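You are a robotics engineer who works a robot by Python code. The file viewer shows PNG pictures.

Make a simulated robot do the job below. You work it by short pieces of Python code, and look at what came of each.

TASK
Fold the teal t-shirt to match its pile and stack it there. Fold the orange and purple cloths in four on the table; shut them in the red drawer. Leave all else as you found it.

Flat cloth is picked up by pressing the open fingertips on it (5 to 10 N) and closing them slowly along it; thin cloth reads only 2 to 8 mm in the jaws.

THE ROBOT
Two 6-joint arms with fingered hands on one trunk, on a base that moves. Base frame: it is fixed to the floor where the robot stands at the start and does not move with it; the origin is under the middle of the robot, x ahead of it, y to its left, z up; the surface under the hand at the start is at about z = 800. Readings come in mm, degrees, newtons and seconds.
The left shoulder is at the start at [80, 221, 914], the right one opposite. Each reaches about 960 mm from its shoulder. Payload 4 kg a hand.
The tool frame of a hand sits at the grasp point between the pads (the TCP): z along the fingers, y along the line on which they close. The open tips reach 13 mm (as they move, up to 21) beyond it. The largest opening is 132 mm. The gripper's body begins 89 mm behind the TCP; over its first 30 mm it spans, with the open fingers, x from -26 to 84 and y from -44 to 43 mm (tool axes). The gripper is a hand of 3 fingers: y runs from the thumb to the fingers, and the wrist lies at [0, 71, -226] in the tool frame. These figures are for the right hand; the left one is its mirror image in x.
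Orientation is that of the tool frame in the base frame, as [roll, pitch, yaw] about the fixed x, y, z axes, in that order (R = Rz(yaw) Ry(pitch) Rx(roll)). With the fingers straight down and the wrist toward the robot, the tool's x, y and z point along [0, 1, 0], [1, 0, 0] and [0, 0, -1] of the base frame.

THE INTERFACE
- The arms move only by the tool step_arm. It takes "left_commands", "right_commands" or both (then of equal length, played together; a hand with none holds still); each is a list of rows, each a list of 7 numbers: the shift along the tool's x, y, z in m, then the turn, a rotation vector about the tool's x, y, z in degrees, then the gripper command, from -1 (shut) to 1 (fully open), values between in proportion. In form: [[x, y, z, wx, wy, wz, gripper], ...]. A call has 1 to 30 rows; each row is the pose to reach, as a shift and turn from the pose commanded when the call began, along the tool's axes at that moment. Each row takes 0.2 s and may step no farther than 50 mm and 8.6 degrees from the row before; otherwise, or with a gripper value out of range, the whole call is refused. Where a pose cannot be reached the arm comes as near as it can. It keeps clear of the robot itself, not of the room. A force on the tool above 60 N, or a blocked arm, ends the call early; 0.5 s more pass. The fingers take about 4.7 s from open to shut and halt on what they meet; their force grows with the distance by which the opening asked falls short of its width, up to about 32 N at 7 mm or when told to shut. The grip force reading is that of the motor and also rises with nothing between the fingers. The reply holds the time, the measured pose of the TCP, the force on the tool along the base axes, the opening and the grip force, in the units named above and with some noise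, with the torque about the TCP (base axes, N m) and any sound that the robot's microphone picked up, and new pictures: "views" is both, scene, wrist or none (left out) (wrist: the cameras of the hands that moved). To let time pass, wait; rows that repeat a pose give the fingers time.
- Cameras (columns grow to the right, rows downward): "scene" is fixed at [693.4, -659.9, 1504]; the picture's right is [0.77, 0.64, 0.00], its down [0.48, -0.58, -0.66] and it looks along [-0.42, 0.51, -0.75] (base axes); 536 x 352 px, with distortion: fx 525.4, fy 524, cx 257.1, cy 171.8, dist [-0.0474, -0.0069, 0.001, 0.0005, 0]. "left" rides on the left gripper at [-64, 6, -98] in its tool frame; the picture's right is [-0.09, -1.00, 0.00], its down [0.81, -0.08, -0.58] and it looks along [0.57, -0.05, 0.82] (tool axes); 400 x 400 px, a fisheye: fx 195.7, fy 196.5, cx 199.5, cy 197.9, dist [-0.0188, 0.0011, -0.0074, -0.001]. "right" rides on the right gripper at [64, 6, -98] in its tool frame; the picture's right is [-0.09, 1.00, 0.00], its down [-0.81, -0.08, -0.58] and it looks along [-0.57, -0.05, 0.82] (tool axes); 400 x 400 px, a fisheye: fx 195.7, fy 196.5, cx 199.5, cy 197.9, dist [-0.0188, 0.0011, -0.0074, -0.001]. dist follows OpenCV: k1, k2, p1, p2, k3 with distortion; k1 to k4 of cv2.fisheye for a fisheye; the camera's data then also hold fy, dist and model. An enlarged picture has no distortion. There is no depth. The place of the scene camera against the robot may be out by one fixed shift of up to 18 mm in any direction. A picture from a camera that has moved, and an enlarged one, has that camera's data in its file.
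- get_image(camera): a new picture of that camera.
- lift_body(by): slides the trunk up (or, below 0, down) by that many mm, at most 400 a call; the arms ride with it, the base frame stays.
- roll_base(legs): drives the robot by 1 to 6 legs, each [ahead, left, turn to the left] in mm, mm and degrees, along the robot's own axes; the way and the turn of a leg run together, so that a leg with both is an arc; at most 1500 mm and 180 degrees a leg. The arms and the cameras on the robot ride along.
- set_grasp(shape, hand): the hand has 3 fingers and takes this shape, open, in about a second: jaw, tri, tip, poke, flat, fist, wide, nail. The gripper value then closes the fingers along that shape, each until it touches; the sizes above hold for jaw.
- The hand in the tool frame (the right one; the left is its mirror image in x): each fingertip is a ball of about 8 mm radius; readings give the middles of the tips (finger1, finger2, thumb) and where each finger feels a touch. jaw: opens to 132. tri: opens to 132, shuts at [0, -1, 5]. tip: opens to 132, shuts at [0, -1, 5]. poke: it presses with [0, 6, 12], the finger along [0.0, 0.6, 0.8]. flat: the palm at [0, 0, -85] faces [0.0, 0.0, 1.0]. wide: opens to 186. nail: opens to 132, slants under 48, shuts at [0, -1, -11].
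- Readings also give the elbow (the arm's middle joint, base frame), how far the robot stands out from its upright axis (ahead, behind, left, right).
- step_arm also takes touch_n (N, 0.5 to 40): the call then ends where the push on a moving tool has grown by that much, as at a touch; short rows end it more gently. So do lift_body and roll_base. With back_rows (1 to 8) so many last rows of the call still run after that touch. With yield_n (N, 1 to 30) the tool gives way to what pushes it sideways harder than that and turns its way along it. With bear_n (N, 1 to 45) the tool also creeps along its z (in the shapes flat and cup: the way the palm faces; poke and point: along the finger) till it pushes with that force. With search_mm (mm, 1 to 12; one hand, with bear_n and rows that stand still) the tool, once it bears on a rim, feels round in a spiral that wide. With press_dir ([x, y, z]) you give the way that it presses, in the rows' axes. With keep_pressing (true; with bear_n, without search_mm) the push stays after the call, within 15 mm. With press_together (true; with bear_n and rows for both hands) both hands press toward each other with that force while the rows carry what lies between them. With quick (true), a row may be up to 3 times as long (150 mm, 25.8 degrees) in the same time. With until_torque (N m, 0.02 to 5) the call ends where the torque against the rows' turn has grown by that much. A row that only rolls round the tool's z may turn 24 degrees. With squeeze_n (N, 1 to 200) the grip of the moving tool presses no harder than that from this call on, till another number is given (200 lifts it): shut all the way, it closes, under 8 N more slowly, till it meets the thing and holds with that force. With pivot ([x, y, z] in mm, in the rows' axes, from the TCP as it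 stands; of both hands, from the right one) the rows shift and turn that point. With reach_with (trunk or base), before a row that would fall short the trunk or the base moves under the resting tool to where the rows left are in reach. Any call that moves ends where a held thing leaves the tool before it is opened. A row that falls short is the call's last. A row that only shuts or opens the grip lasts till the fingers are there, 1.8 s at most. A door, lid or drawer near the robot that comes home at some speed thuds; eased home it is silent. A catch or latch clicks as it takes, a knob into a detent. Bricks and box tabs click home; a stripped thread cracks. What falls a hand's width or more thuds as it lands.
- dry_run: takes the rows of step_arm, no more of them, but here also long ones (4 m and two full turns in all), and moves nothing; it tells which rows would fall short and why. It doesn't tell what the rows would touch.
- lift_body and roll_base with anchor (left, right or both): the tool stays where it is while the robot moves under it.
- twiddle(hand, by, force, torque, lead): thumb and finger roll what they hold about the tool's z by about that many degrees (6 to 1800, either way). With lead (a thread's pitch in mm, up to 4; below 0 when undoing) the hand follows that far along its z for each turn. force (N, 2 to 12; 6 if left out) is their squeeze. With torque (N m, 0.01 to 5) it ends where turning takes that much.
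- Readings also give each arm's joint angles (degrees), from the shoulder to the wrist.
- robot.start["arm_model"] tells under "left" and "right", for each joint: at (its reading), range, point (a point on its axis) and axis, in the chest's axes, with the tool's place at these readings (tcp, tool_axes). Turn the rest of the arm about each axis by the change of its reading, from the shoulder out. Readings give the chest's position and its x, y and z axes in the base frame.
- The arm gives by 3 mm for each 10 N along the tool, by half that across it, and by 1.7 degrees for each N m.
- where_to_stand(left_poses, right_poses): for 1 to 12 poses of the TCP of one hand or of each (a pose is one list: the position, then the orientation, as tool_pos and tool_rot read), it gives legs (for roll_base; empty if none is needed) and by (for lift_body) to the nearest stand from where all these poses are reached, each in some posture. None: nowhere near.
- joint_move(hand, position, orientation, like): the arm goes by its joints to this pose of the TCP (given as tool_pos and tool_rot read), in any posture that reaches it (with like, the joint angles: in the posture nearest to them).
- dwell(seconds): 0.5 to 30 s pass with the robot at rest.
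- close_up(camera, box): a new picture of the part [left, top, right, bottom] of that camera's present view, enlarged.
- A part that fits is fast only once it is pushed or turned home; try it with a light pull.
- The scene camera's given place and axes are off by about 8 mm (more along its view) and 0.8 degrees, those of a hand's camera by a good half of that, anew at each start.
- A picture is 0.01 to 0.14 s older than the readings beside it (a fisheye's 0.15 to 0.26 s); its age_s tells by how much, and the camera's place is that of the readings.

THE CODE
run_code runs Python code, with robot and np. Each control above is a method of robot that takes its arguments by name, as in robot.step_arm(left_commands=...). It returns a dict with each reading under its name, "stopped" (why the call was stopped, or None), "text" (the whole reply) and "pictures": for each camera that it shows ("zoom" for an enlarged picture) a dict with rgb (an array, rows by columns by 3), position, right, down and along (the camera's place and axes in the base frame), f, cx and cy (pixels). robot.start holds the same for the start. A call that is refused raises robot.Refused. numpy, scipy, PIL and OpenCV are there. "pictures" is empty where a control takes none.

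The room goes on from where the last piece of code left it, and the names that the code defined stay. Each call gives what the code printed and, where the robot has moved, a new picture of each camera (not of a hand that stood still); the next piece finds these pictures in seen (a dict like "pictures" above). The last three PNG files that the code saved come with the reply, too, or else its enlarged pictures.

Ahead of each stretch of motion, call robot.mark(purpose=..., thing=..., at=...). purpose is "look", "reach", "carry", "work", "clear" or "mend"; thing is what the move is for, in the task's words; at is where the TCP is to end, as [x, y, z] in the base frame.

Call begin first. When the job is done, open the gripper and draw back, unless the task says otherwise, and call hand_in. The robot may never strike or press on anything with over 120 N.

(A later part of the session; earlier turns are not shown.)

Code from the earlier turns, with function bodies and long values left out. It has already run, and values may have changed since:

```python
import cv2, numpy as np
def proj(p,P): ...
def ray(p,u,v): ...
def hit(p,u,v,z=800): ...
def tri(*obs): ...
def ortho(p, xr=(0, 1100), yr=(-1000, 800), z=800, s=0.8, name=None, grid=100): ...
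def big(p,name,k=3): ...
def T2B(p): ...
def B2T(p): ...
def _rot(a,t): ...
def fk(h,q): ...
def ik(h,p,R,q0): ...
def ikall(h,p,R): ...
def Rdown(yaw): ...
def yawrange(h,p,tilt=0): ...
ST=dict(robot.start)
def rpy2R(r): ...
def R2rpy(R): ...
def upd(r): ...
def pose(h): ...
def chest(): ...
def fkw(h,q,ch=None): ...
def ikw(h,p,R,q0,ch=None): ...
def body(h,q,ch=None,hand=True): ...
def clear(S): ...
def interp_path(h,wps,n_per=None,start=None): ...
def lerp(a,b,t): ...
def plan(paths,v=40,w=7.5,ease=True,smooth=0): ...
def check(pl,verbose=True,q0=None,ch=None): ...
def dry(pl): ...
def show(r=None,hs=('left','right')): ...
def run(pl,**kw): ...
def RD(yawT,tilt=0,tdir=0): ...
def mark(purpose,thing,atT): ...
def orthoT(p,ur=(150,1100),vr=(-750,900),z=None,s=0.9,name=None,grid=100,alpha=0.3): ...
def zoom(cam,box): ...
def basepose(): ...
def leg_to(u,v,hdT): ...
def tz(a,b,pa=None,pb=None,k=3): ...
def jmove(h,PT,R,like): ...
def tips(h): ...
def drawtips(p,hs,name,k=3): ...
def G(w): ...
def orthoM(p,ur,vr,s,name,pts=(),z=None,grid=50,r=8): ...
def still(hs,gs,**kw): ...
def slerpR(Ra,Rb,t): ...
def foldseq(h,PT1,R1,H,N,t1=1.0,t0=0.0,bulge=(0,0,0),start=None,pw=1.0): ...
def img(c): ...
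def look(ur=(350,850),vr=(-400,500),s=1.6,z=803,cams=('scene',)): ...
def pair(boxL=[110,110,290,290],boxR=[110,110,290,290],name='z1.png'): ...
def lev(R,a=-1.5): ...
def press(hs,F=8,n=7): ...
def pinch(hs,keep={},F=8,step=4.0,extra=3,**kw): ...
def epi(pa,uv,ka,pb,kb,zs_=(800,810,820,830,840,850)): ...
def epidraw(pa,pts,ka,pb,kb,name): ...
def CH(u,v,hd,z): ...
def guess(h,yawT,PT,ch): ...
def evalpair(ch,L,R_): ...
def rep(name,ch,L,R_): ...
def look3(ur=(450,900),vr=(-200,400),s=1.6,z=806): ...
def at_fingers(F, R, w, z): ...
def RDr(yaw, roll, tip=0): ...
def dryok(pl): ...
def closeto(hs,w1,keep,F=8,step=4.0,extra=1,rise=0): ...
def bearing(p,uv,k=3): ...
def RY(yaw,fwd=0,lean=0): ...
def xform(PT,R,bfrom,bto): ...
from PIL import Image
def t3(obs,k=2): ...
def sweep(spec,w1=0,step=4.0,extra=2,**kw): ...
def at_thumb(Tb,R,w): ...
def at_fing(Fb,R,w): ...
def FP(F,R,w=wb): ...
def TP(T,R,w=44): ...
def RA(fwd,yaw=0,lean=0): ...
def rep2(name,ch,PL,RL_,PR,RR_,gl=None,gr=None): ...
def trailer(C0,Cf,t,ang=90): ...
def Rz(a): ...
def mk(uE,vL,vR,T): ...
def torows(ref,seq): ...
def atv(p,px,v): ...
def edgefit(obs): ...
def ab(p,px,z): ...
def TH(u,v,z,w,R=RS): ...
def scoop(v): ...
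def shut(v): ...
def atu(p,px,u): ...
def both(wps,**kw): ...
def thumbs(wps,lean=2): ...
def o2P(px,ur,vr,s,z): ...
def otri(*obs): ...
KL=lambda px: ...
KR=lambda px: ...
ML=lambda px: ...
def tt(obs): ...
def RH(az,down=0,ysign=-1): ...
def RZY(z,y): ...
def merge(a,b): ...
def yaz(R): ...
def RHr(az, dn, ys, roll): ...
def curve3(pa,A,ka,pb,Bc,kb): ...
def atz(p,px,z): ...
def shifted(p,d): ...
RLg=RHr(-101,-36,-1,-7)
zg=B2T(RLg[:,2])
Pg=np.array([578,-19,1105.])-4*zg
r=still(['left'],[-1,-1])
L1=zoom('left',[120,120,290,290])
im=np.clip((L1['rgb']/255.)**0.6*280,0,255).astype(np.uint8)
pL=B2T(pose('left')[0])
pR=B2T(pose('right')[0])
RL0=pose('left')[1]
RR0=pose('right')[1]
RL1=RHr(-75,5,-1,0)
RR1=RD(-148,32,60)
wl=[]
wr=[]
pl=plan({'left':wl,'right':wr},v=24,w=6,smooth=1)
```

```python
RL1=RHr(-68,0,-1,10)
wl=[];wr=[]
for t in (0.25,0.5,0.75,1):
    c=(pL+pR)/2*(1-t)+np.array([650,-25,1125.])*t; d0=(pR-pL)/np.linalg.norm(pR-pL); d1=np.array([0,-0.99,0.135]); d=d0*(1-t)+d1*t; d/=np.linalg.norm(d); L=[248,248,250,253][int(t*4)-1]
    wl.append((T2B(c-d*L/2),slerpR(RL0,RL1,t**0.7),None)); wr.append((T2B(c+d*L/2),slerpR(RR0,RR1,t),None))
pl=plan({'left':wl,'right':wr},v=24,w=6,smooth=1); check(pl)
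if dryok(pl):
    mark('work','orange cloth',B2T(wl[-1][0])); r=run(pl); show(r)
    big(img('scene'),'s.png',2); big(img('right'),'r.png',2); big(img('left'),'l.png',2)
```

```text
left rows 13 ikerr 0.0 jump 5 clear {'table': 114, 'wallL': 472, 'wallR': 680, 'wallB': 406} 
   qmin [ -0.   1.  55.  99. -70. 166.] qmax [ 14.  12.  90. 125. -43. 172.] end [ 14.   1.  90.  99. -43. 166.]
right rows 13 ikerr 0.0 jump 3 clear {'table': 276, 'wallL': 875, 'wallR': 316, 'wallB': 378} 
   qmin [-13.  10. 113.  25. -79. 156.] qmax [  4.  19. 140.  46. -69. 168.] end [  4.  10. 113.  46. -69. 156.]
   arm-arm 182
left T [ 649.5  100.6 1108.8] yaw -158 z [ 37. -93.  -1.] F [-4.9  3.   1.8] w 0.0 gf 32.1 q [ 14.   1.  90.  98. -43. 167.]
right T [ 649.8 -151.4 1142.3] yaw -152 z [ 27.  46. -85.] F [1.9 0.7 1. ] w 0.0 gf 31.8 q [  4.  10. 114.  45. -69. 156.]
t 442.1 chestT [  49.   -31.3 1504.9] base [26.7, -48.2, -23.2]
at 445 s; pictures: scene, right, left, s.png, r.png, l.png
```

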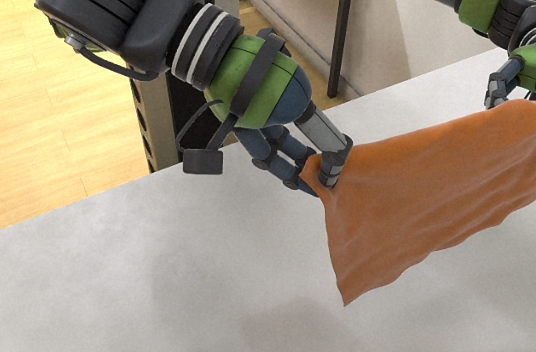

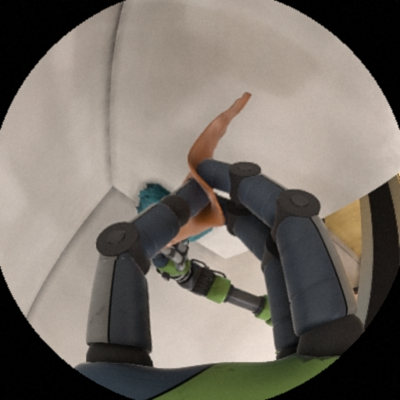

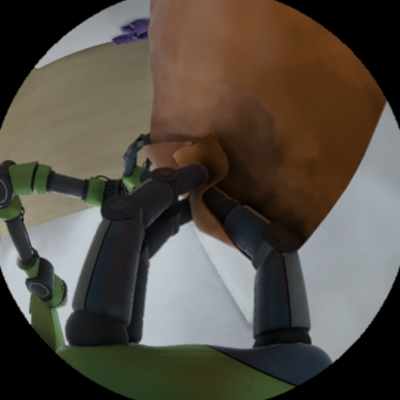

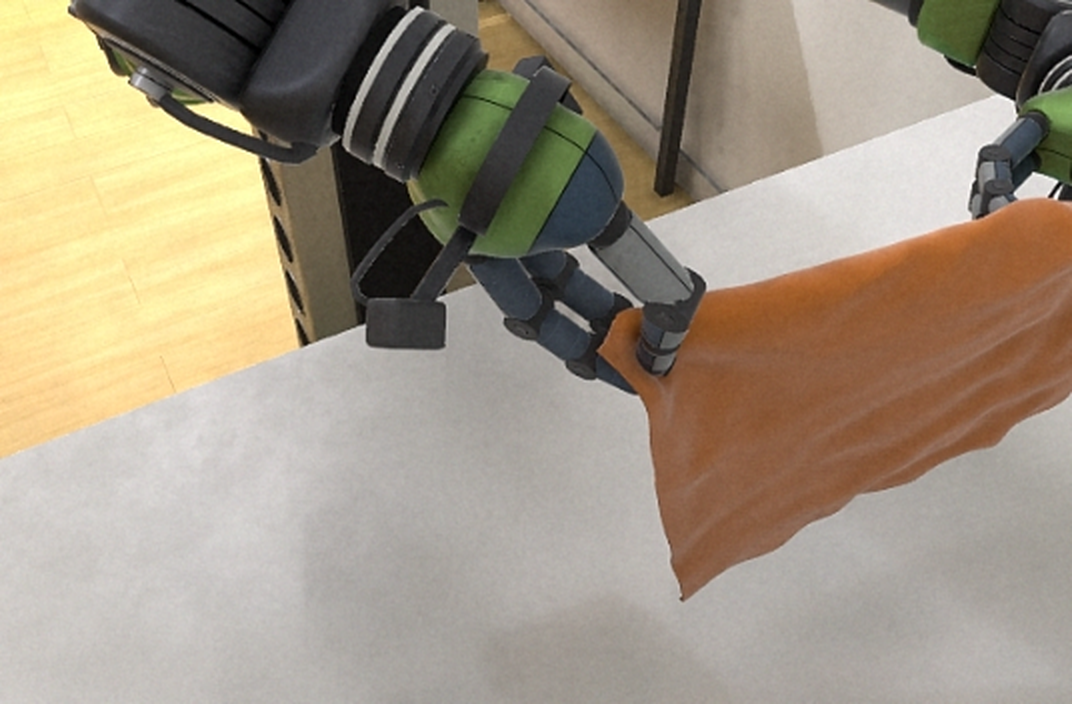

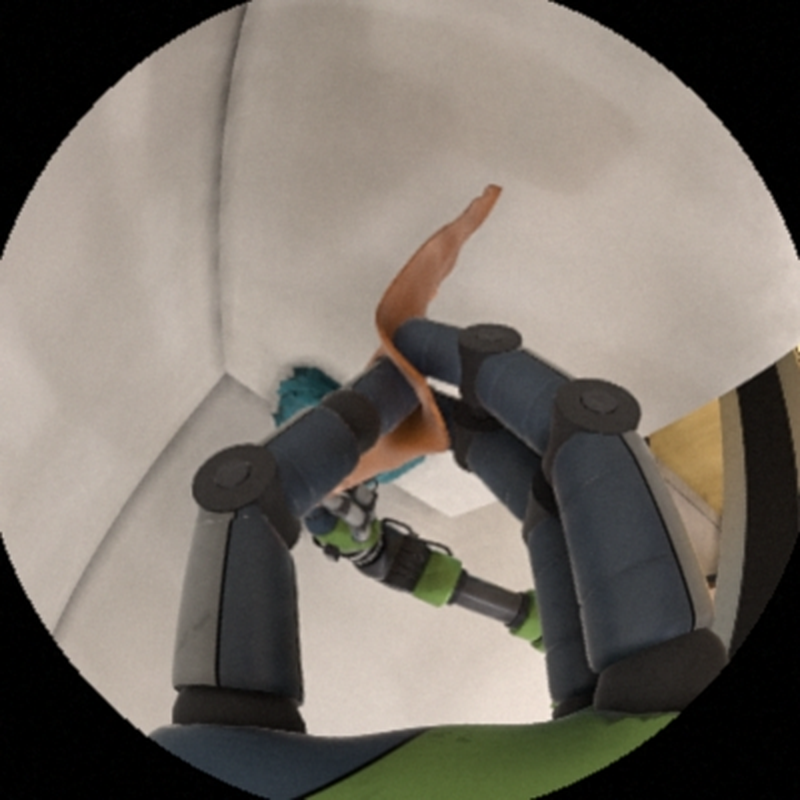

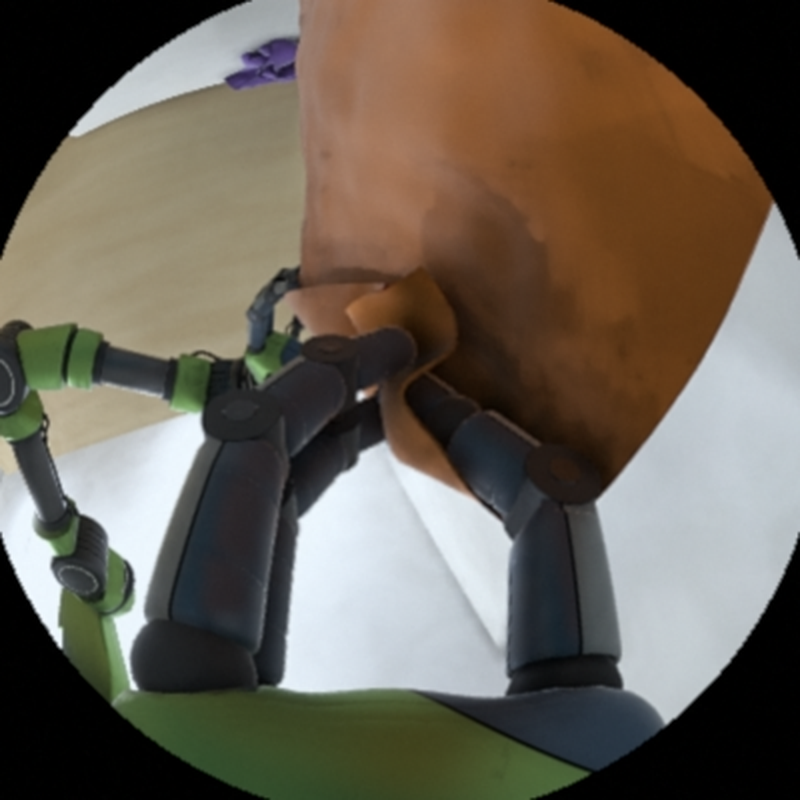

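```python
S=img('scene'); Rr=img('right')
print('B',tt([(S,(682,600),2),(Rr,(497,187),2)]))
RL0=pose('left')[1]; RR0=pose('right')[1]
RL2=RHr(-80,38,-1,0); RR2=RD(-152,20,90)
def pr(t,u,zl,zr,dv=20): return (T2B([u+22*t,100+dv,zl]),slerpR(RL0,RL2,t),None),(T2B([u,-152+dv,zr]),slerpR(RR0,RR2,t),None)
W=[pr(0.1,665,1075,1105,8),pr(0.25,640,1020,1045,16),pr(0.5,560,955,965),pr(0.8,460,900,880),pr(1,385,875,832)]
pl=plan({'left':[a for a,b in W],'right':[b for a,b in W]},v=28,w=6,smooth=1); check(pl); print(dryok(pl))
print([round(np.linalg.norm(a[0]-b[0])) for a,b in W])
```

```text
B (array([ 664., -101.,  893.]), array([5.1, 5.1]))
left rows 17 ikerr 0.0 jump 4 clear {'table': 61, 'wallL': 451, 'wallR': 734, 'wallB': 392} 
   qmin [ 14. -24.  80.  67. -57. 152.] qmax [ 27.   4.  97.  98. -44. 165.] end [ 27. -24.  97.  67. -57. 152.]
right rows 17 ikerr 0.0 jump 3 clear {'table': 82, 'wallL': 946, 'wallR': 320, 'wallB': 367} 
   qmin [ -3. -25. 102.  45. -68. 136.] qmax [  4.  10. 111.  48. -43. 155.] end [ -3. -25. 102.  48. -43. 136.]
   arm-arm 201
True
[254, 253, 252, 253, 257]
at 445 s; pictures: scene
```

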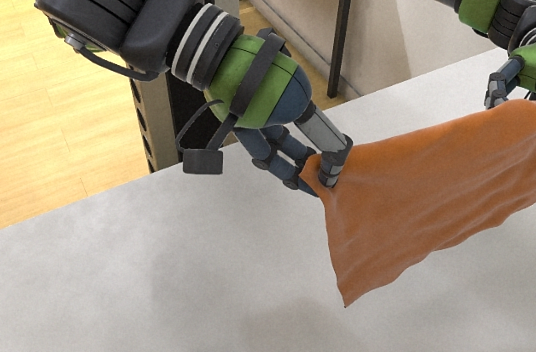

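```python
def pr(t,u,du,zl,zr,vr):
    dv=np.sqrt(252**2-du**2-(zl-zr)**2)
    return (T2B([u+du,vr+dv,zl]),slerpR(RL0,RL2,t),None),(T2B([u,vr,zr]),slerpR(RR0,RR2,t),None)
W=[pr(0.1,660,0,1045,1110,-142),pr(0.25,640,3,985,1045,-135),pr(0.5,565,20,930,962,-132),pr(0.8,470,40,890,882,-132),pr(1,392,48,872,832,-132)]
pl=plan({'left':[a for a,b in W],'right':[b for a,b in W]},v=28,w=6,smooth=1); check(pl)
if dryok(pl):
    mark('carry','orange cloth',B2T(W[-1][1][0])); r=run(pl); show(r)
    look(ur=(300,760),vr=(-250,300),s=1.8,z=803); big(img('scene'),'s.png',2); big(img('left'),'l.png',2)
```

```text
left rows 18 ikerr 0.0 jump 5 clear {'table': 58, 'wallL': 455, 'wallR': 753, 'wallB': 397} 
   qmin [ 14. -20.  72.  66. -52. 151.] qmax [ 22.   4.  94. 101. -43. 164.] end [ 22. -20.  94.  66. -52. 155.]
right rows 18 ikerr 0.0 jump 3 clear {'table': 82, 'wallL': 946, 'wallR': 319, 'wallB': 370} 
   qmin [ -3. -24. 101.  45. -68. 136.] qmax [  4.  10. 112.  48. -44. 155.] end [ -3. -24. 101.  48. -44. 136.]
   arm-arm 187
left T [440.1 111.5 872.3] yaw -170 z [ 13. -78. -61.] F [-3.5  2.5 -0.1] w 0.0 gf 32.0 q [ 22. -19.  94.  66. -53. 155.]
right T [ 390.7 -133.7  833. ] yaw -153 z [ -0.  34. -94.] F [1.5 0.4 0.5] w 0.0 gf 31.9 q [ -3. -25. 102.  48. -44. 136.]
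t 449.7 chestT [  46.5  -31.5 1504.9] base [26.7, -48.2, -23.2]
at 450 s; pictures: scene, right, left, o1.png, s.png, l.png
```

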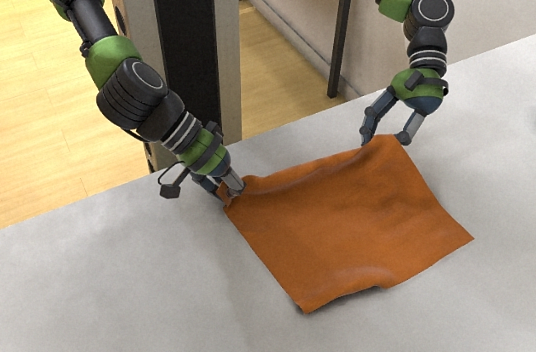

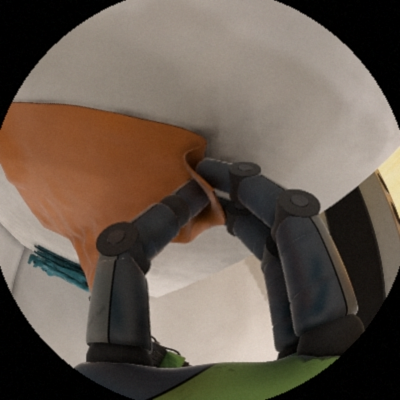

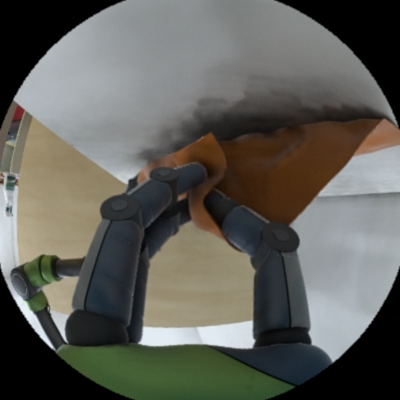

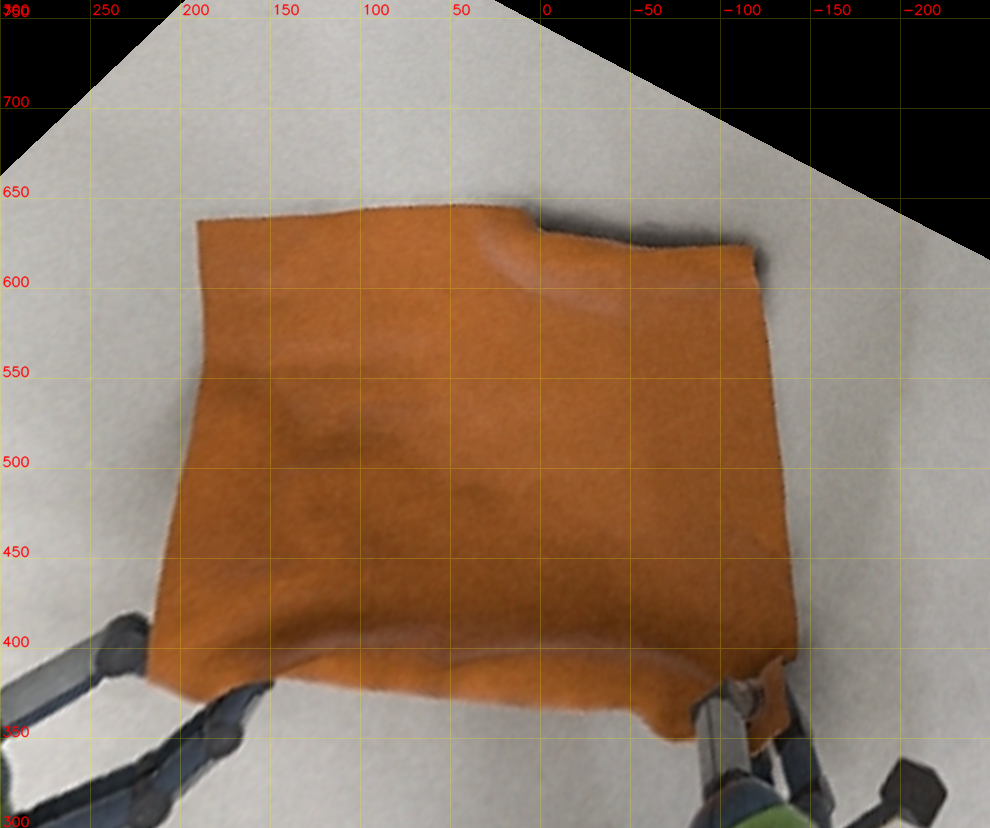

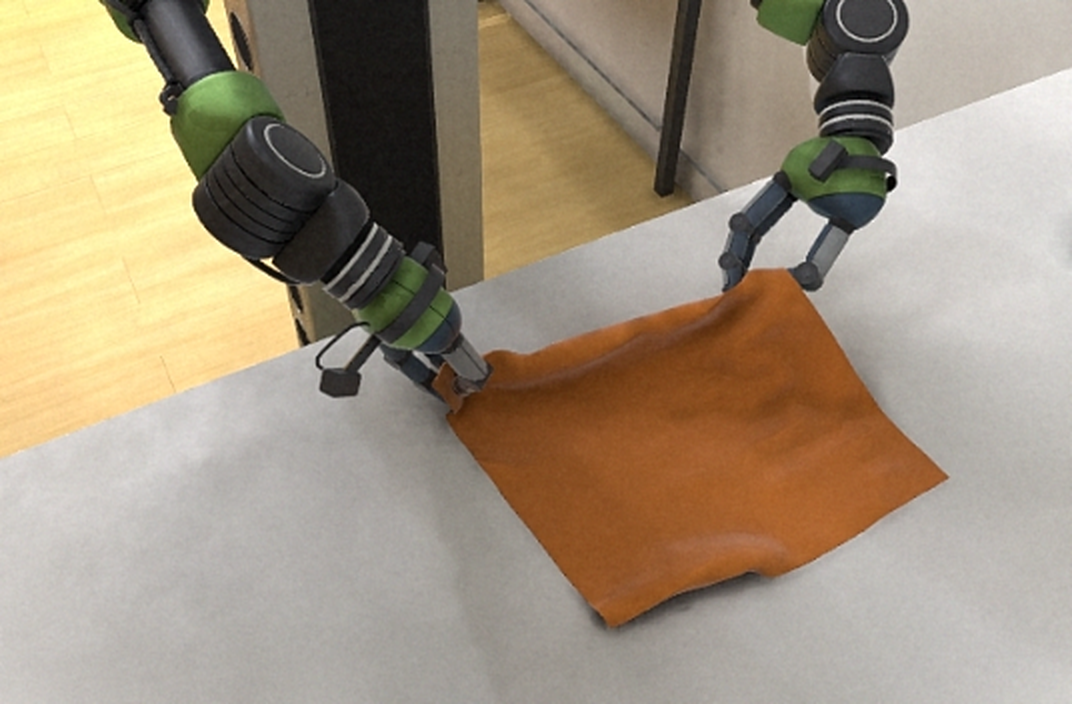

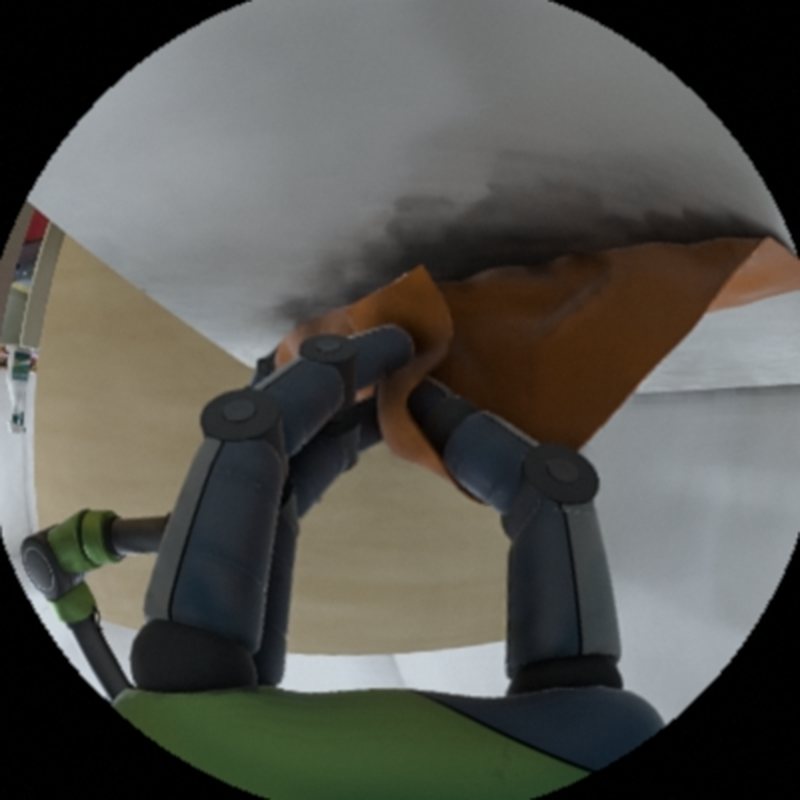

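```python
pL=B2T(pose('left')[0]); pR=B2T(pose('right')[0])
pl=plan({'left':[(T2B(pL+[-66,0,-4]),None,None)],'right':[(T2B(pR+[-66,0,-2]),None,None)]},v=16); check(pl)
if dryok(pl):
    mark('work','orange cloth',pR+[-66,0,-2]); r=run(pl); show(r)
    look(ur=(240,700),vr=(-250,300),s=1.8,z=803); big(img('scene'),'s.png',2)
```

```text
left rows 6 ikerr 0.0 jump 2 clear {'table': 53, 'wallL': 481, 'wallR': 717, 'wallB': 592} 
   qmin [ 22. -27.  94.  67. -58. 147.] qmax [ 30. -20.  98.  68. -53. 155.] end [ 30. -27.  98.  68. -58. 147.]
right rows 6 ikerr 0.0 jump 2 clear {'table': 81, 'wallL': 948, 'wallR': 331, 'wallB': 622} 
   qmin [ -4. -34. 102.  48. -44. 132.] qmax [ -3. -25. 106.  51. -40. 136.] end [ -4. -34. 106.  51. -40. 132.]
   arm-arm 187
left hand would fall short: row 4, 5, 6 (row 4: the arm would meet the robot's body; short by 15.0 mm and 0.0 degrees; the last pose is in reach with the trunk moved by 50.0 mm; with reach_with the robot looks for a place from which the rows are in reach)
left fingertips at the last pose, as now bent (base frame): [[385.0, -41.0, 855.0], [383.0, -56.0, 874.0], [390.0, -45.0, 867.0]]
right fingertips at the last pose, as now bent (base frame): [[247.0, -260.0, 822.0], [246.0, -237.0, 828.0], [253.0, -248.0, 827.0]]
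at 450 s; pictures: scene
```

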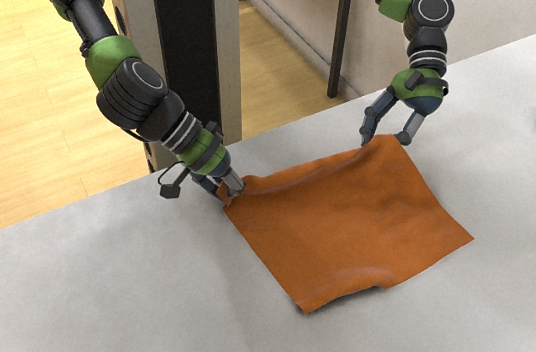

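```python
mark('work','orange cloth',pR+[-66,0,0])
(bu,bv),hd=basepose(); r=upd(robot.roll_base(legs=[leg_to(bu-66,bv,0)])); show(r)
look(ur=(240,700),vr=(-250,300),s=1.8,z=803); big(img('scene'),'s.png',2)
```

```text
left T [375.1 112.4 871.2] yaw -170 z [ 14. -77. -62.] F [-3.9  2.4  0.3] w 0.0 gf 32.0 q [ 21. -20.  94.  66. -52. 155.]
right T [ 326.2 -132.5  832.6] yaw -153 z [ -1.  34. -94.] F [ 0.7 -0.   0.5] w 0.0 gf 31.9 q [ -3. -25. 102.  48. -44. 136.]
t 451.7 chestT [ -17.6  -31.6 1504.9] base [-28.7, -20.1, -22.6]
at 452 s; pictures: scene, right, left, o1.png, s.png
```

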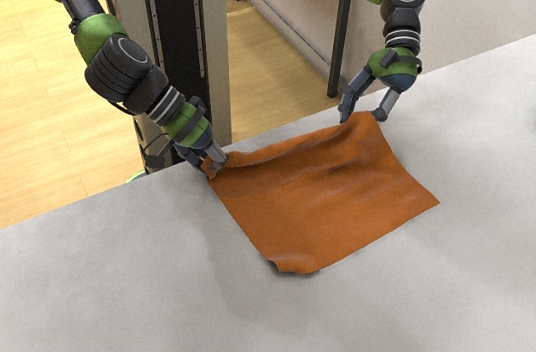

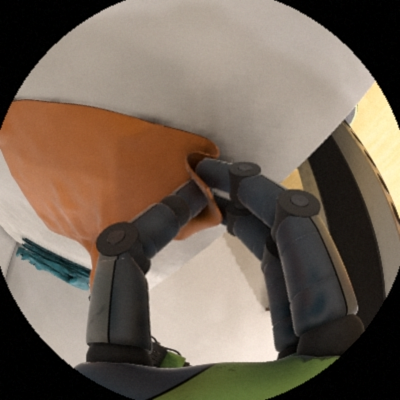

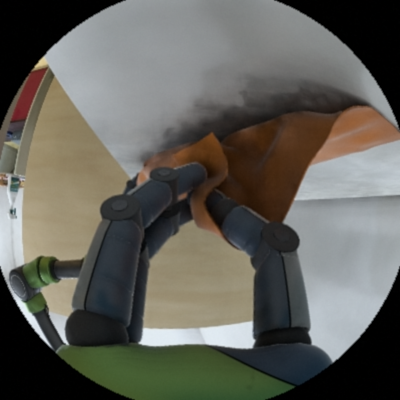

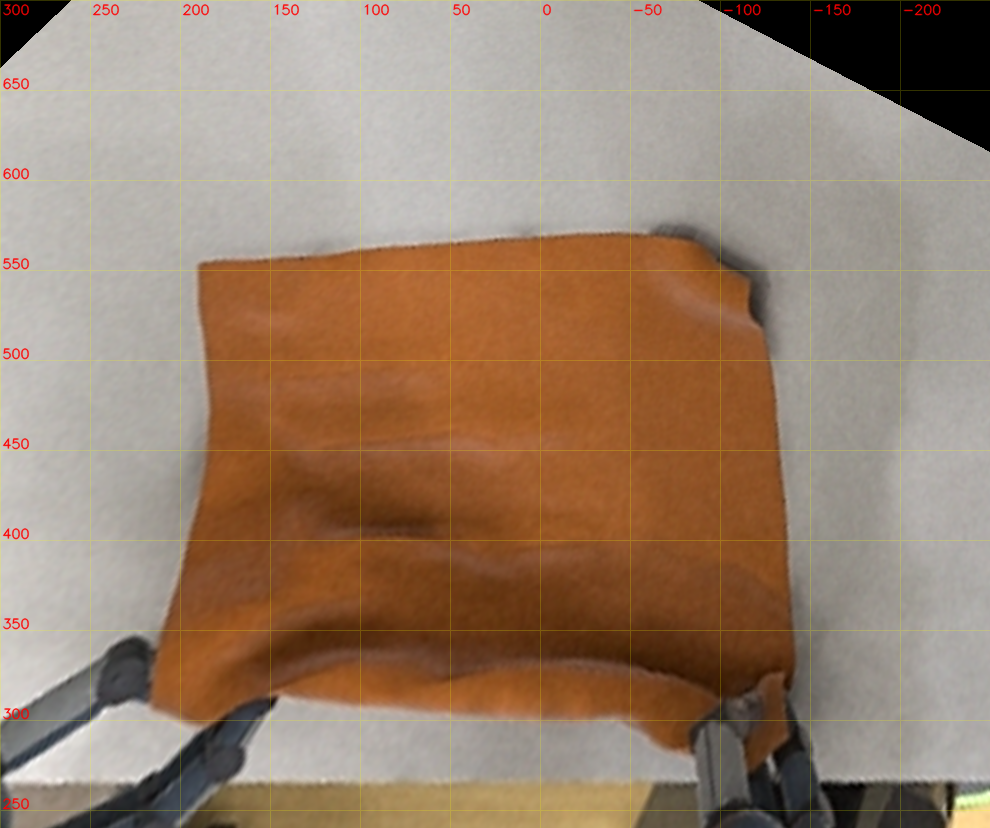

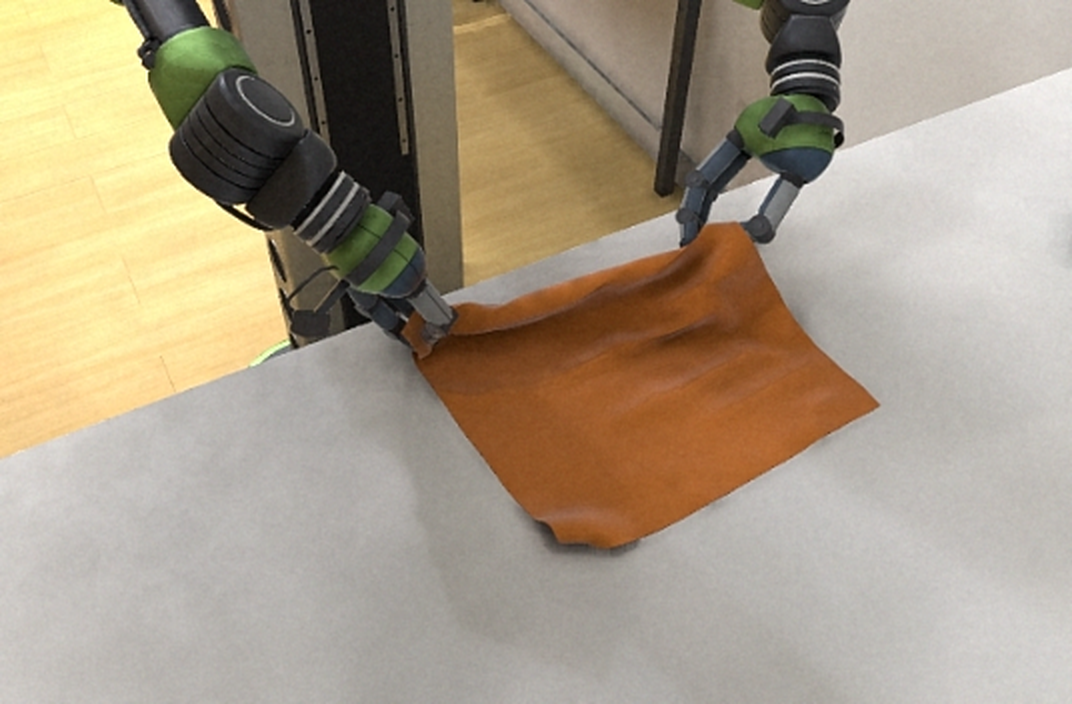

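```python
mark('clear','orange cloth',[330,200,900])
r=still(['left'],[G(22)]*2)
pL,RL0=pose('left'); zL=B2T(RL0[:,2]); pL=B2T(pL)
RLd=lev(RD(140),-1.5)
pl=plan({'left':[(T2B(pL+[-22,22,-6]),None,G(26)),(T2B(pL+[-35,70,0]),slerpR(RL0,RLd,0.2),G(30)),(T2B([320,200,900]),slerpR(RL0,RLd,0.7),G(34)),(T2B([312,150,880]),RLd,G(34))]},v=24,w=7,smooth=1); check(pl)
if dryok(pl):
    r=run(pl); show(r)
    look3(ur=(240,640),vr=(-200,280),s=1.8,z=803)
```

```text
left rows 13 ikerr 0.0 jump 8 clear {'table': 55, 'wallL': 430, 'wallR': 737, 'wallB': 663} 
   qmin [  0. -27.  94.  28. -74. 128.] qmax [ 34. -19. 116.  67. -54. 153.] end [  0. -27. 115.  28. -61. 132.]
left hand would fall short: row 10, 11, 12, 13 (row 10: the arm would meet the robot's body; short by 6.0 mm and 4.0 degrees; another posture of the arm reaches the last pose; with reach_with the robot looks for a place from which the rows are in reach)
left fingertips at the last pose, as now bent (base frame): [[348.0, 38.0, 876.0], [327.0, 28.0, 876.0], [355.0, -2.0, 876.0]]
at 453 s; pictures: scene, left
```

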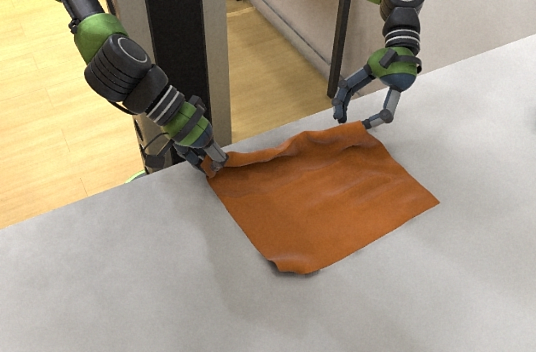

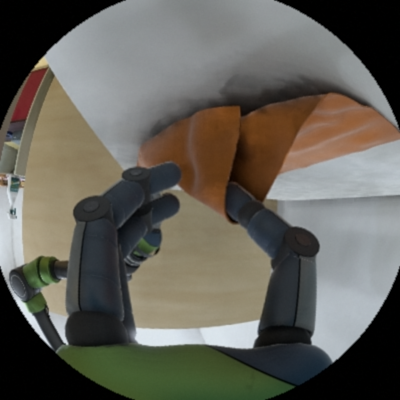

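```python
L1=zoom('left',[130,70,330,270]); big(L1,'a.png',2); S1=zoom('scene',[280,90,430,190]); big(S1,'b.png',2)
print(atz(img('left'),(240,107),803), np.round([B2T(t) for t in tips('left')]))
print(atz(img('left'),(330,94),803))
```

```text
[403. 103. 803.] [[354. 113. 859.]
 [357.  97. 878.]
 [394. 112. 870.]]
[446. 159. 803.]
at 453 s; pictures: a.png, b.png
```

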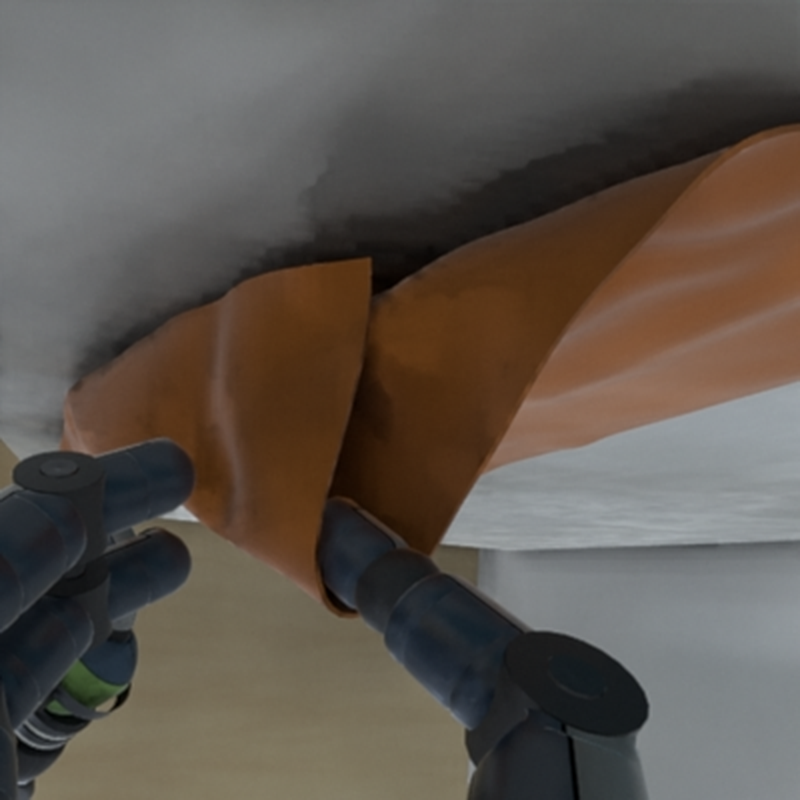

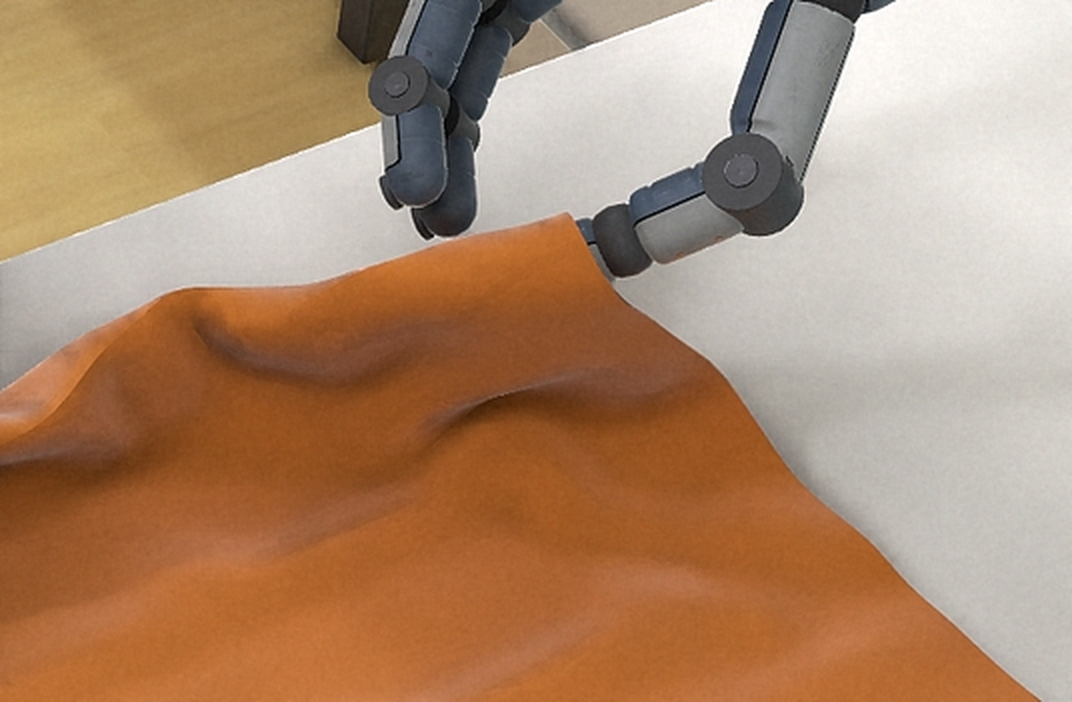

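```python
mark('work','orange cloth',[305,112,871])
(bu,bv),hd=basepose(); r=upd(robot.roll_base(legs=[leg_to(bu-72,bv,0)],anchor='right')); show(r)
L1=zoom('left',[130,70,330,270]); big(L1,'a.png',2); big(img('scene'),'s.png',2)
```

```text
left T [303.9 109.7 871.3] yaw -170 z [ 14. -77. -62.] F [-3.8  2.2  0.3] w 23.1 gf 0.1 q [ 21. -20.  94.  66. -52. 155.]
right T [ 326.3 -133.1  832.7] yaw -153 z [ -0.  34. -94.] F [1.  0.2 0.4] w 0.0 gf 31.9 q [ -2. -14.  94.  46. -47. 138.]
t 455.3 chestT [ -89.8  -31.7 1504.9] base [-97.2, 6.3, -23.0]
at 456 s; pictures: scene, left, a.png, s.png
```

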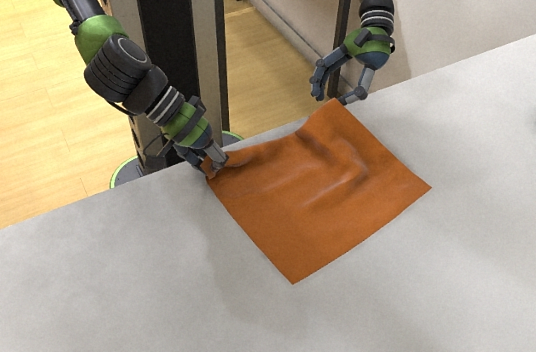

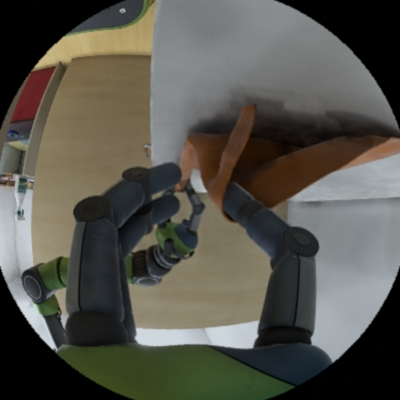

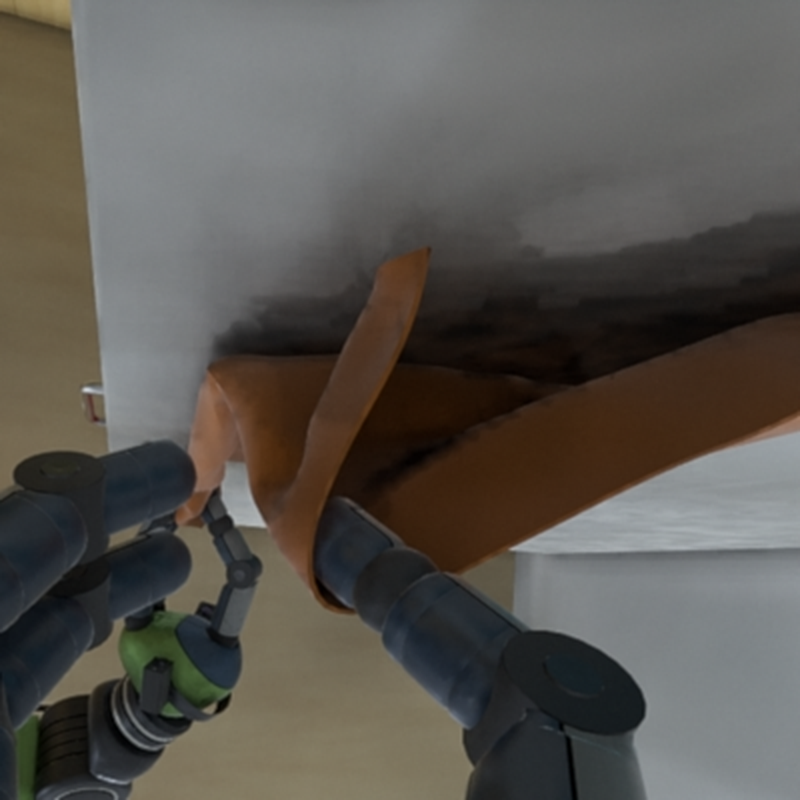

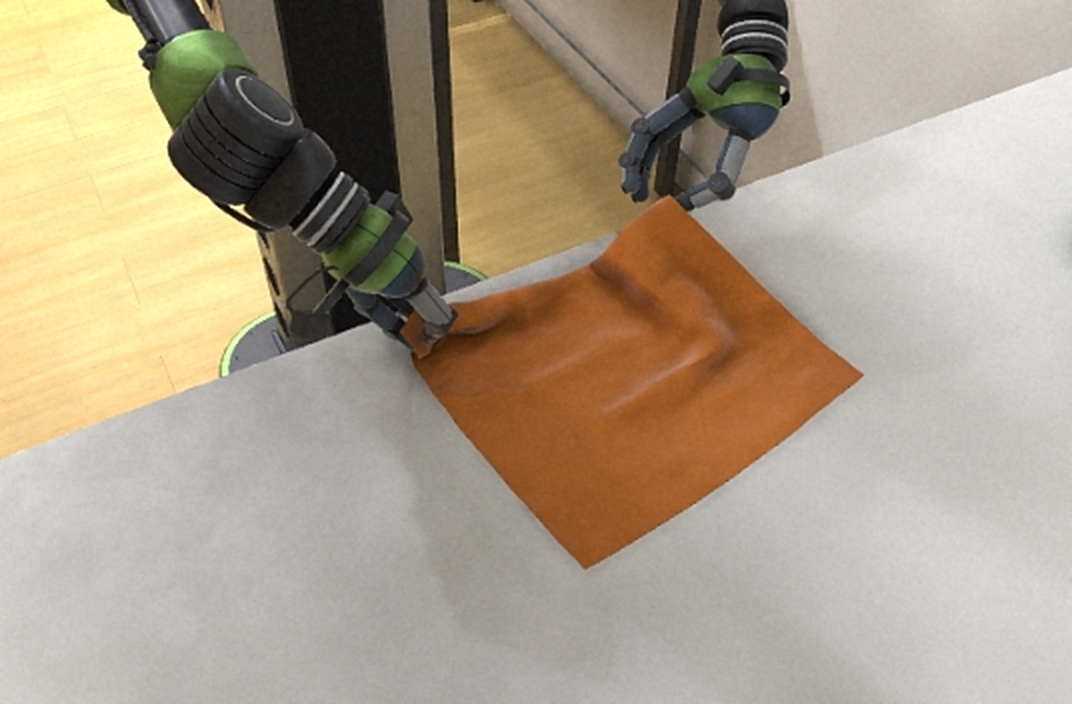

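```python
pL,RL0=pose('left'); pL=B2T(pL)
print(atz(L1,(215,123),803),atz(L1,(215,123),815))
RLt=slerpR(RL0,RHr(-80,48,-1,0),1)
pl=plan({'left':[(T2B(pL+[8,10,-12]),None,None),(T2B(pL+[38,20,-22]),slerpR(RL0,RLt,0.4),None),(T2B(pL+[62,28,-44]),RLt,None)]},v=14,smooth=1); check(pl)
p,R,_=pl['left'][-1]; print('cam z',(p+R@np.array([-64,6,-98]))[2],'tips',[(p+R@np.array(t))[2].round() for t in ST['left_fingertips']])
if dryok(pl):
    mark('work','orange cloth',pL+[62,28,-44]); r=run(pl); show(r,['left'])
    L1=zoom('left',[100,70,330,300]); big(L1,'a.png',2); big(img('scene'),'s.png',2)
```

```text
[342. 111. 803.] [333. 128. 815.]
left rows 8 ikerr 0.0 jump 2 clear {'table': 34, 'wallL': 474, 'wallR': 755, 'wallB': 658} 
   qmin [ 17. -18.  83.  57. -52. 153.] qmax [ 22.  -9.  92.  67. -44. 157.] end [ 17.  -9.  83.  57. -44. 157.]
cam z 857.3038340898177 tips [np.float64(816.0), np.float64(832.0), np.float64(825.0)]
left T [365.7 138.1 827.6] yaw -170 z [ 12. -66. -75.] F [-3.4  2.3  0.2] w 23.1 gf 0.1 q [ 17. -10.  83.  56. -44. 157.]
t 457.9 chestT [ -90.2  -31.6 1504.9] base [-97.2, 6.3, -23.0]
at 458 s; pictures: scene, left, a.png, s.png
```

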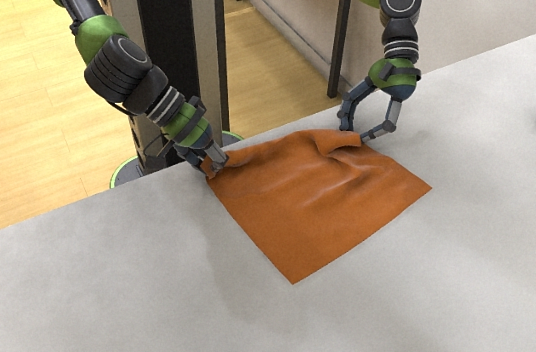

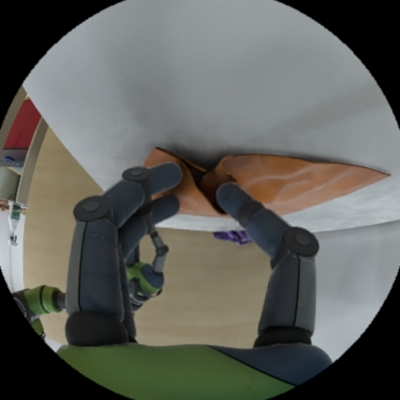

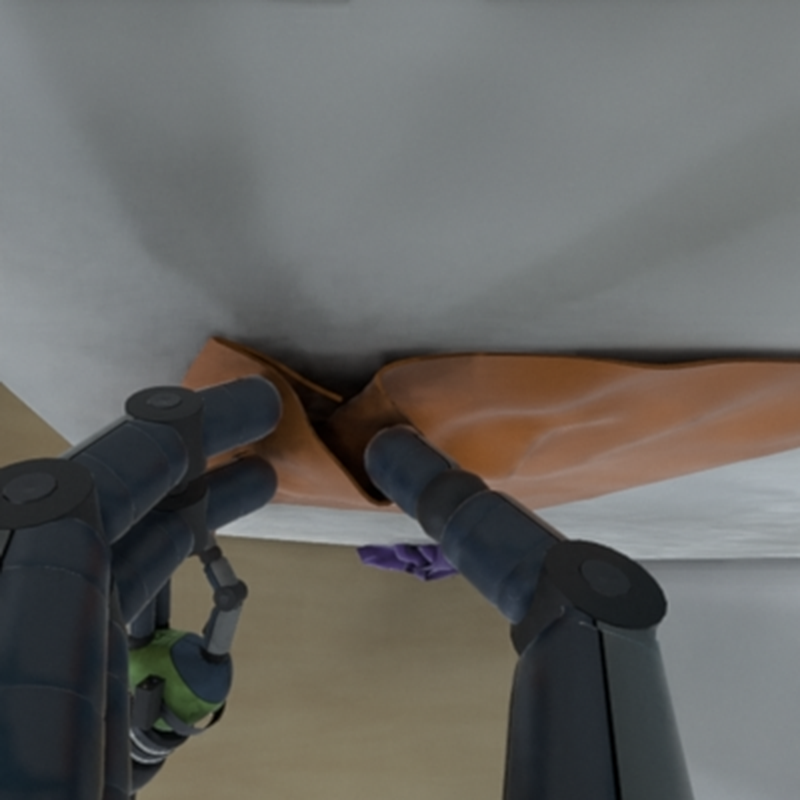

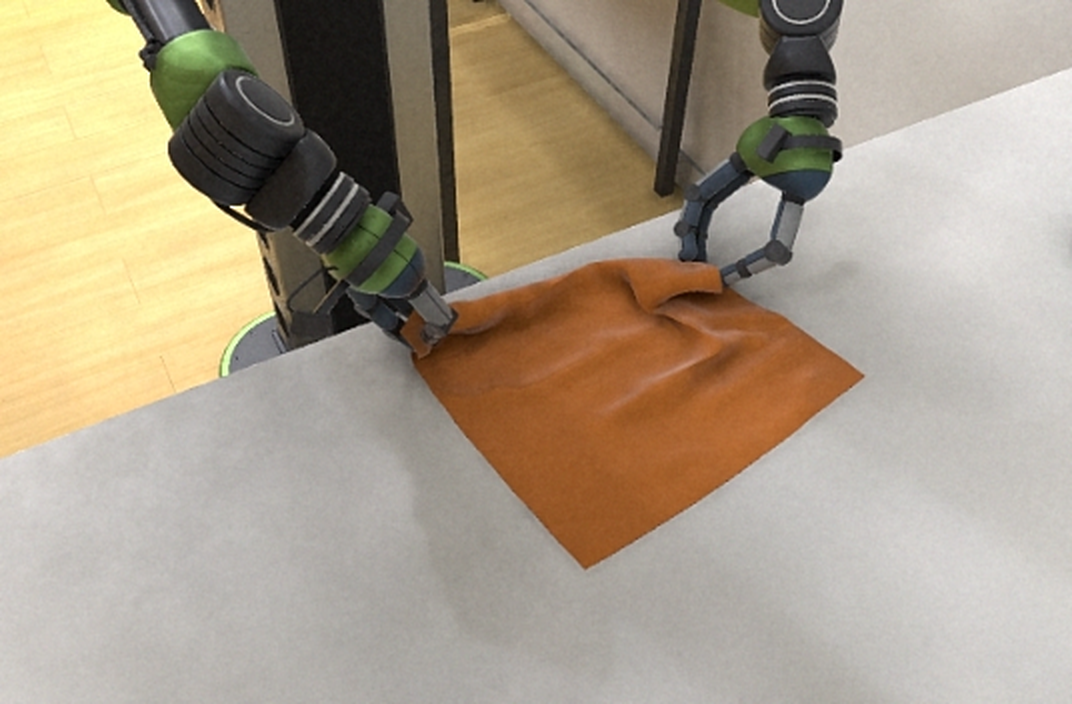

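```python
L2=zoom('left',[135,130,245,240]); im=np.clip((L2['rgb']/255.)**0.7*290,0,255).astype(np.uint8); Image.fromarray(im).resize((1200,1200),Image.LANCZOS).save('a.png')
S2=zoom('scene',[285,110,395,182]); big(S2,'b.png',3)
orthoT(zoom('scene',[190,100,450,300]),ur=(250,620),vr=(-180,230),s=2.4,name='o1.png',grid=50,z=803,alpha=0.2)
for px in ((215,340),(340,400),(385,368)): print(px,atz(L1,(px[0]/2,px[1]/2),803),atz(L1,(px[0]/2,px[1]/2),810))
```

```text
(215, 340) [336. 136. 803.] [337. 150. 810.]
(340, 400) [377. 109. 803.] [372. 126. 810.]
(385, 368) [382. 137. 803.] [376. 151. 810.]
at 458 s; pictures: a.png, b.png, o1.png
```

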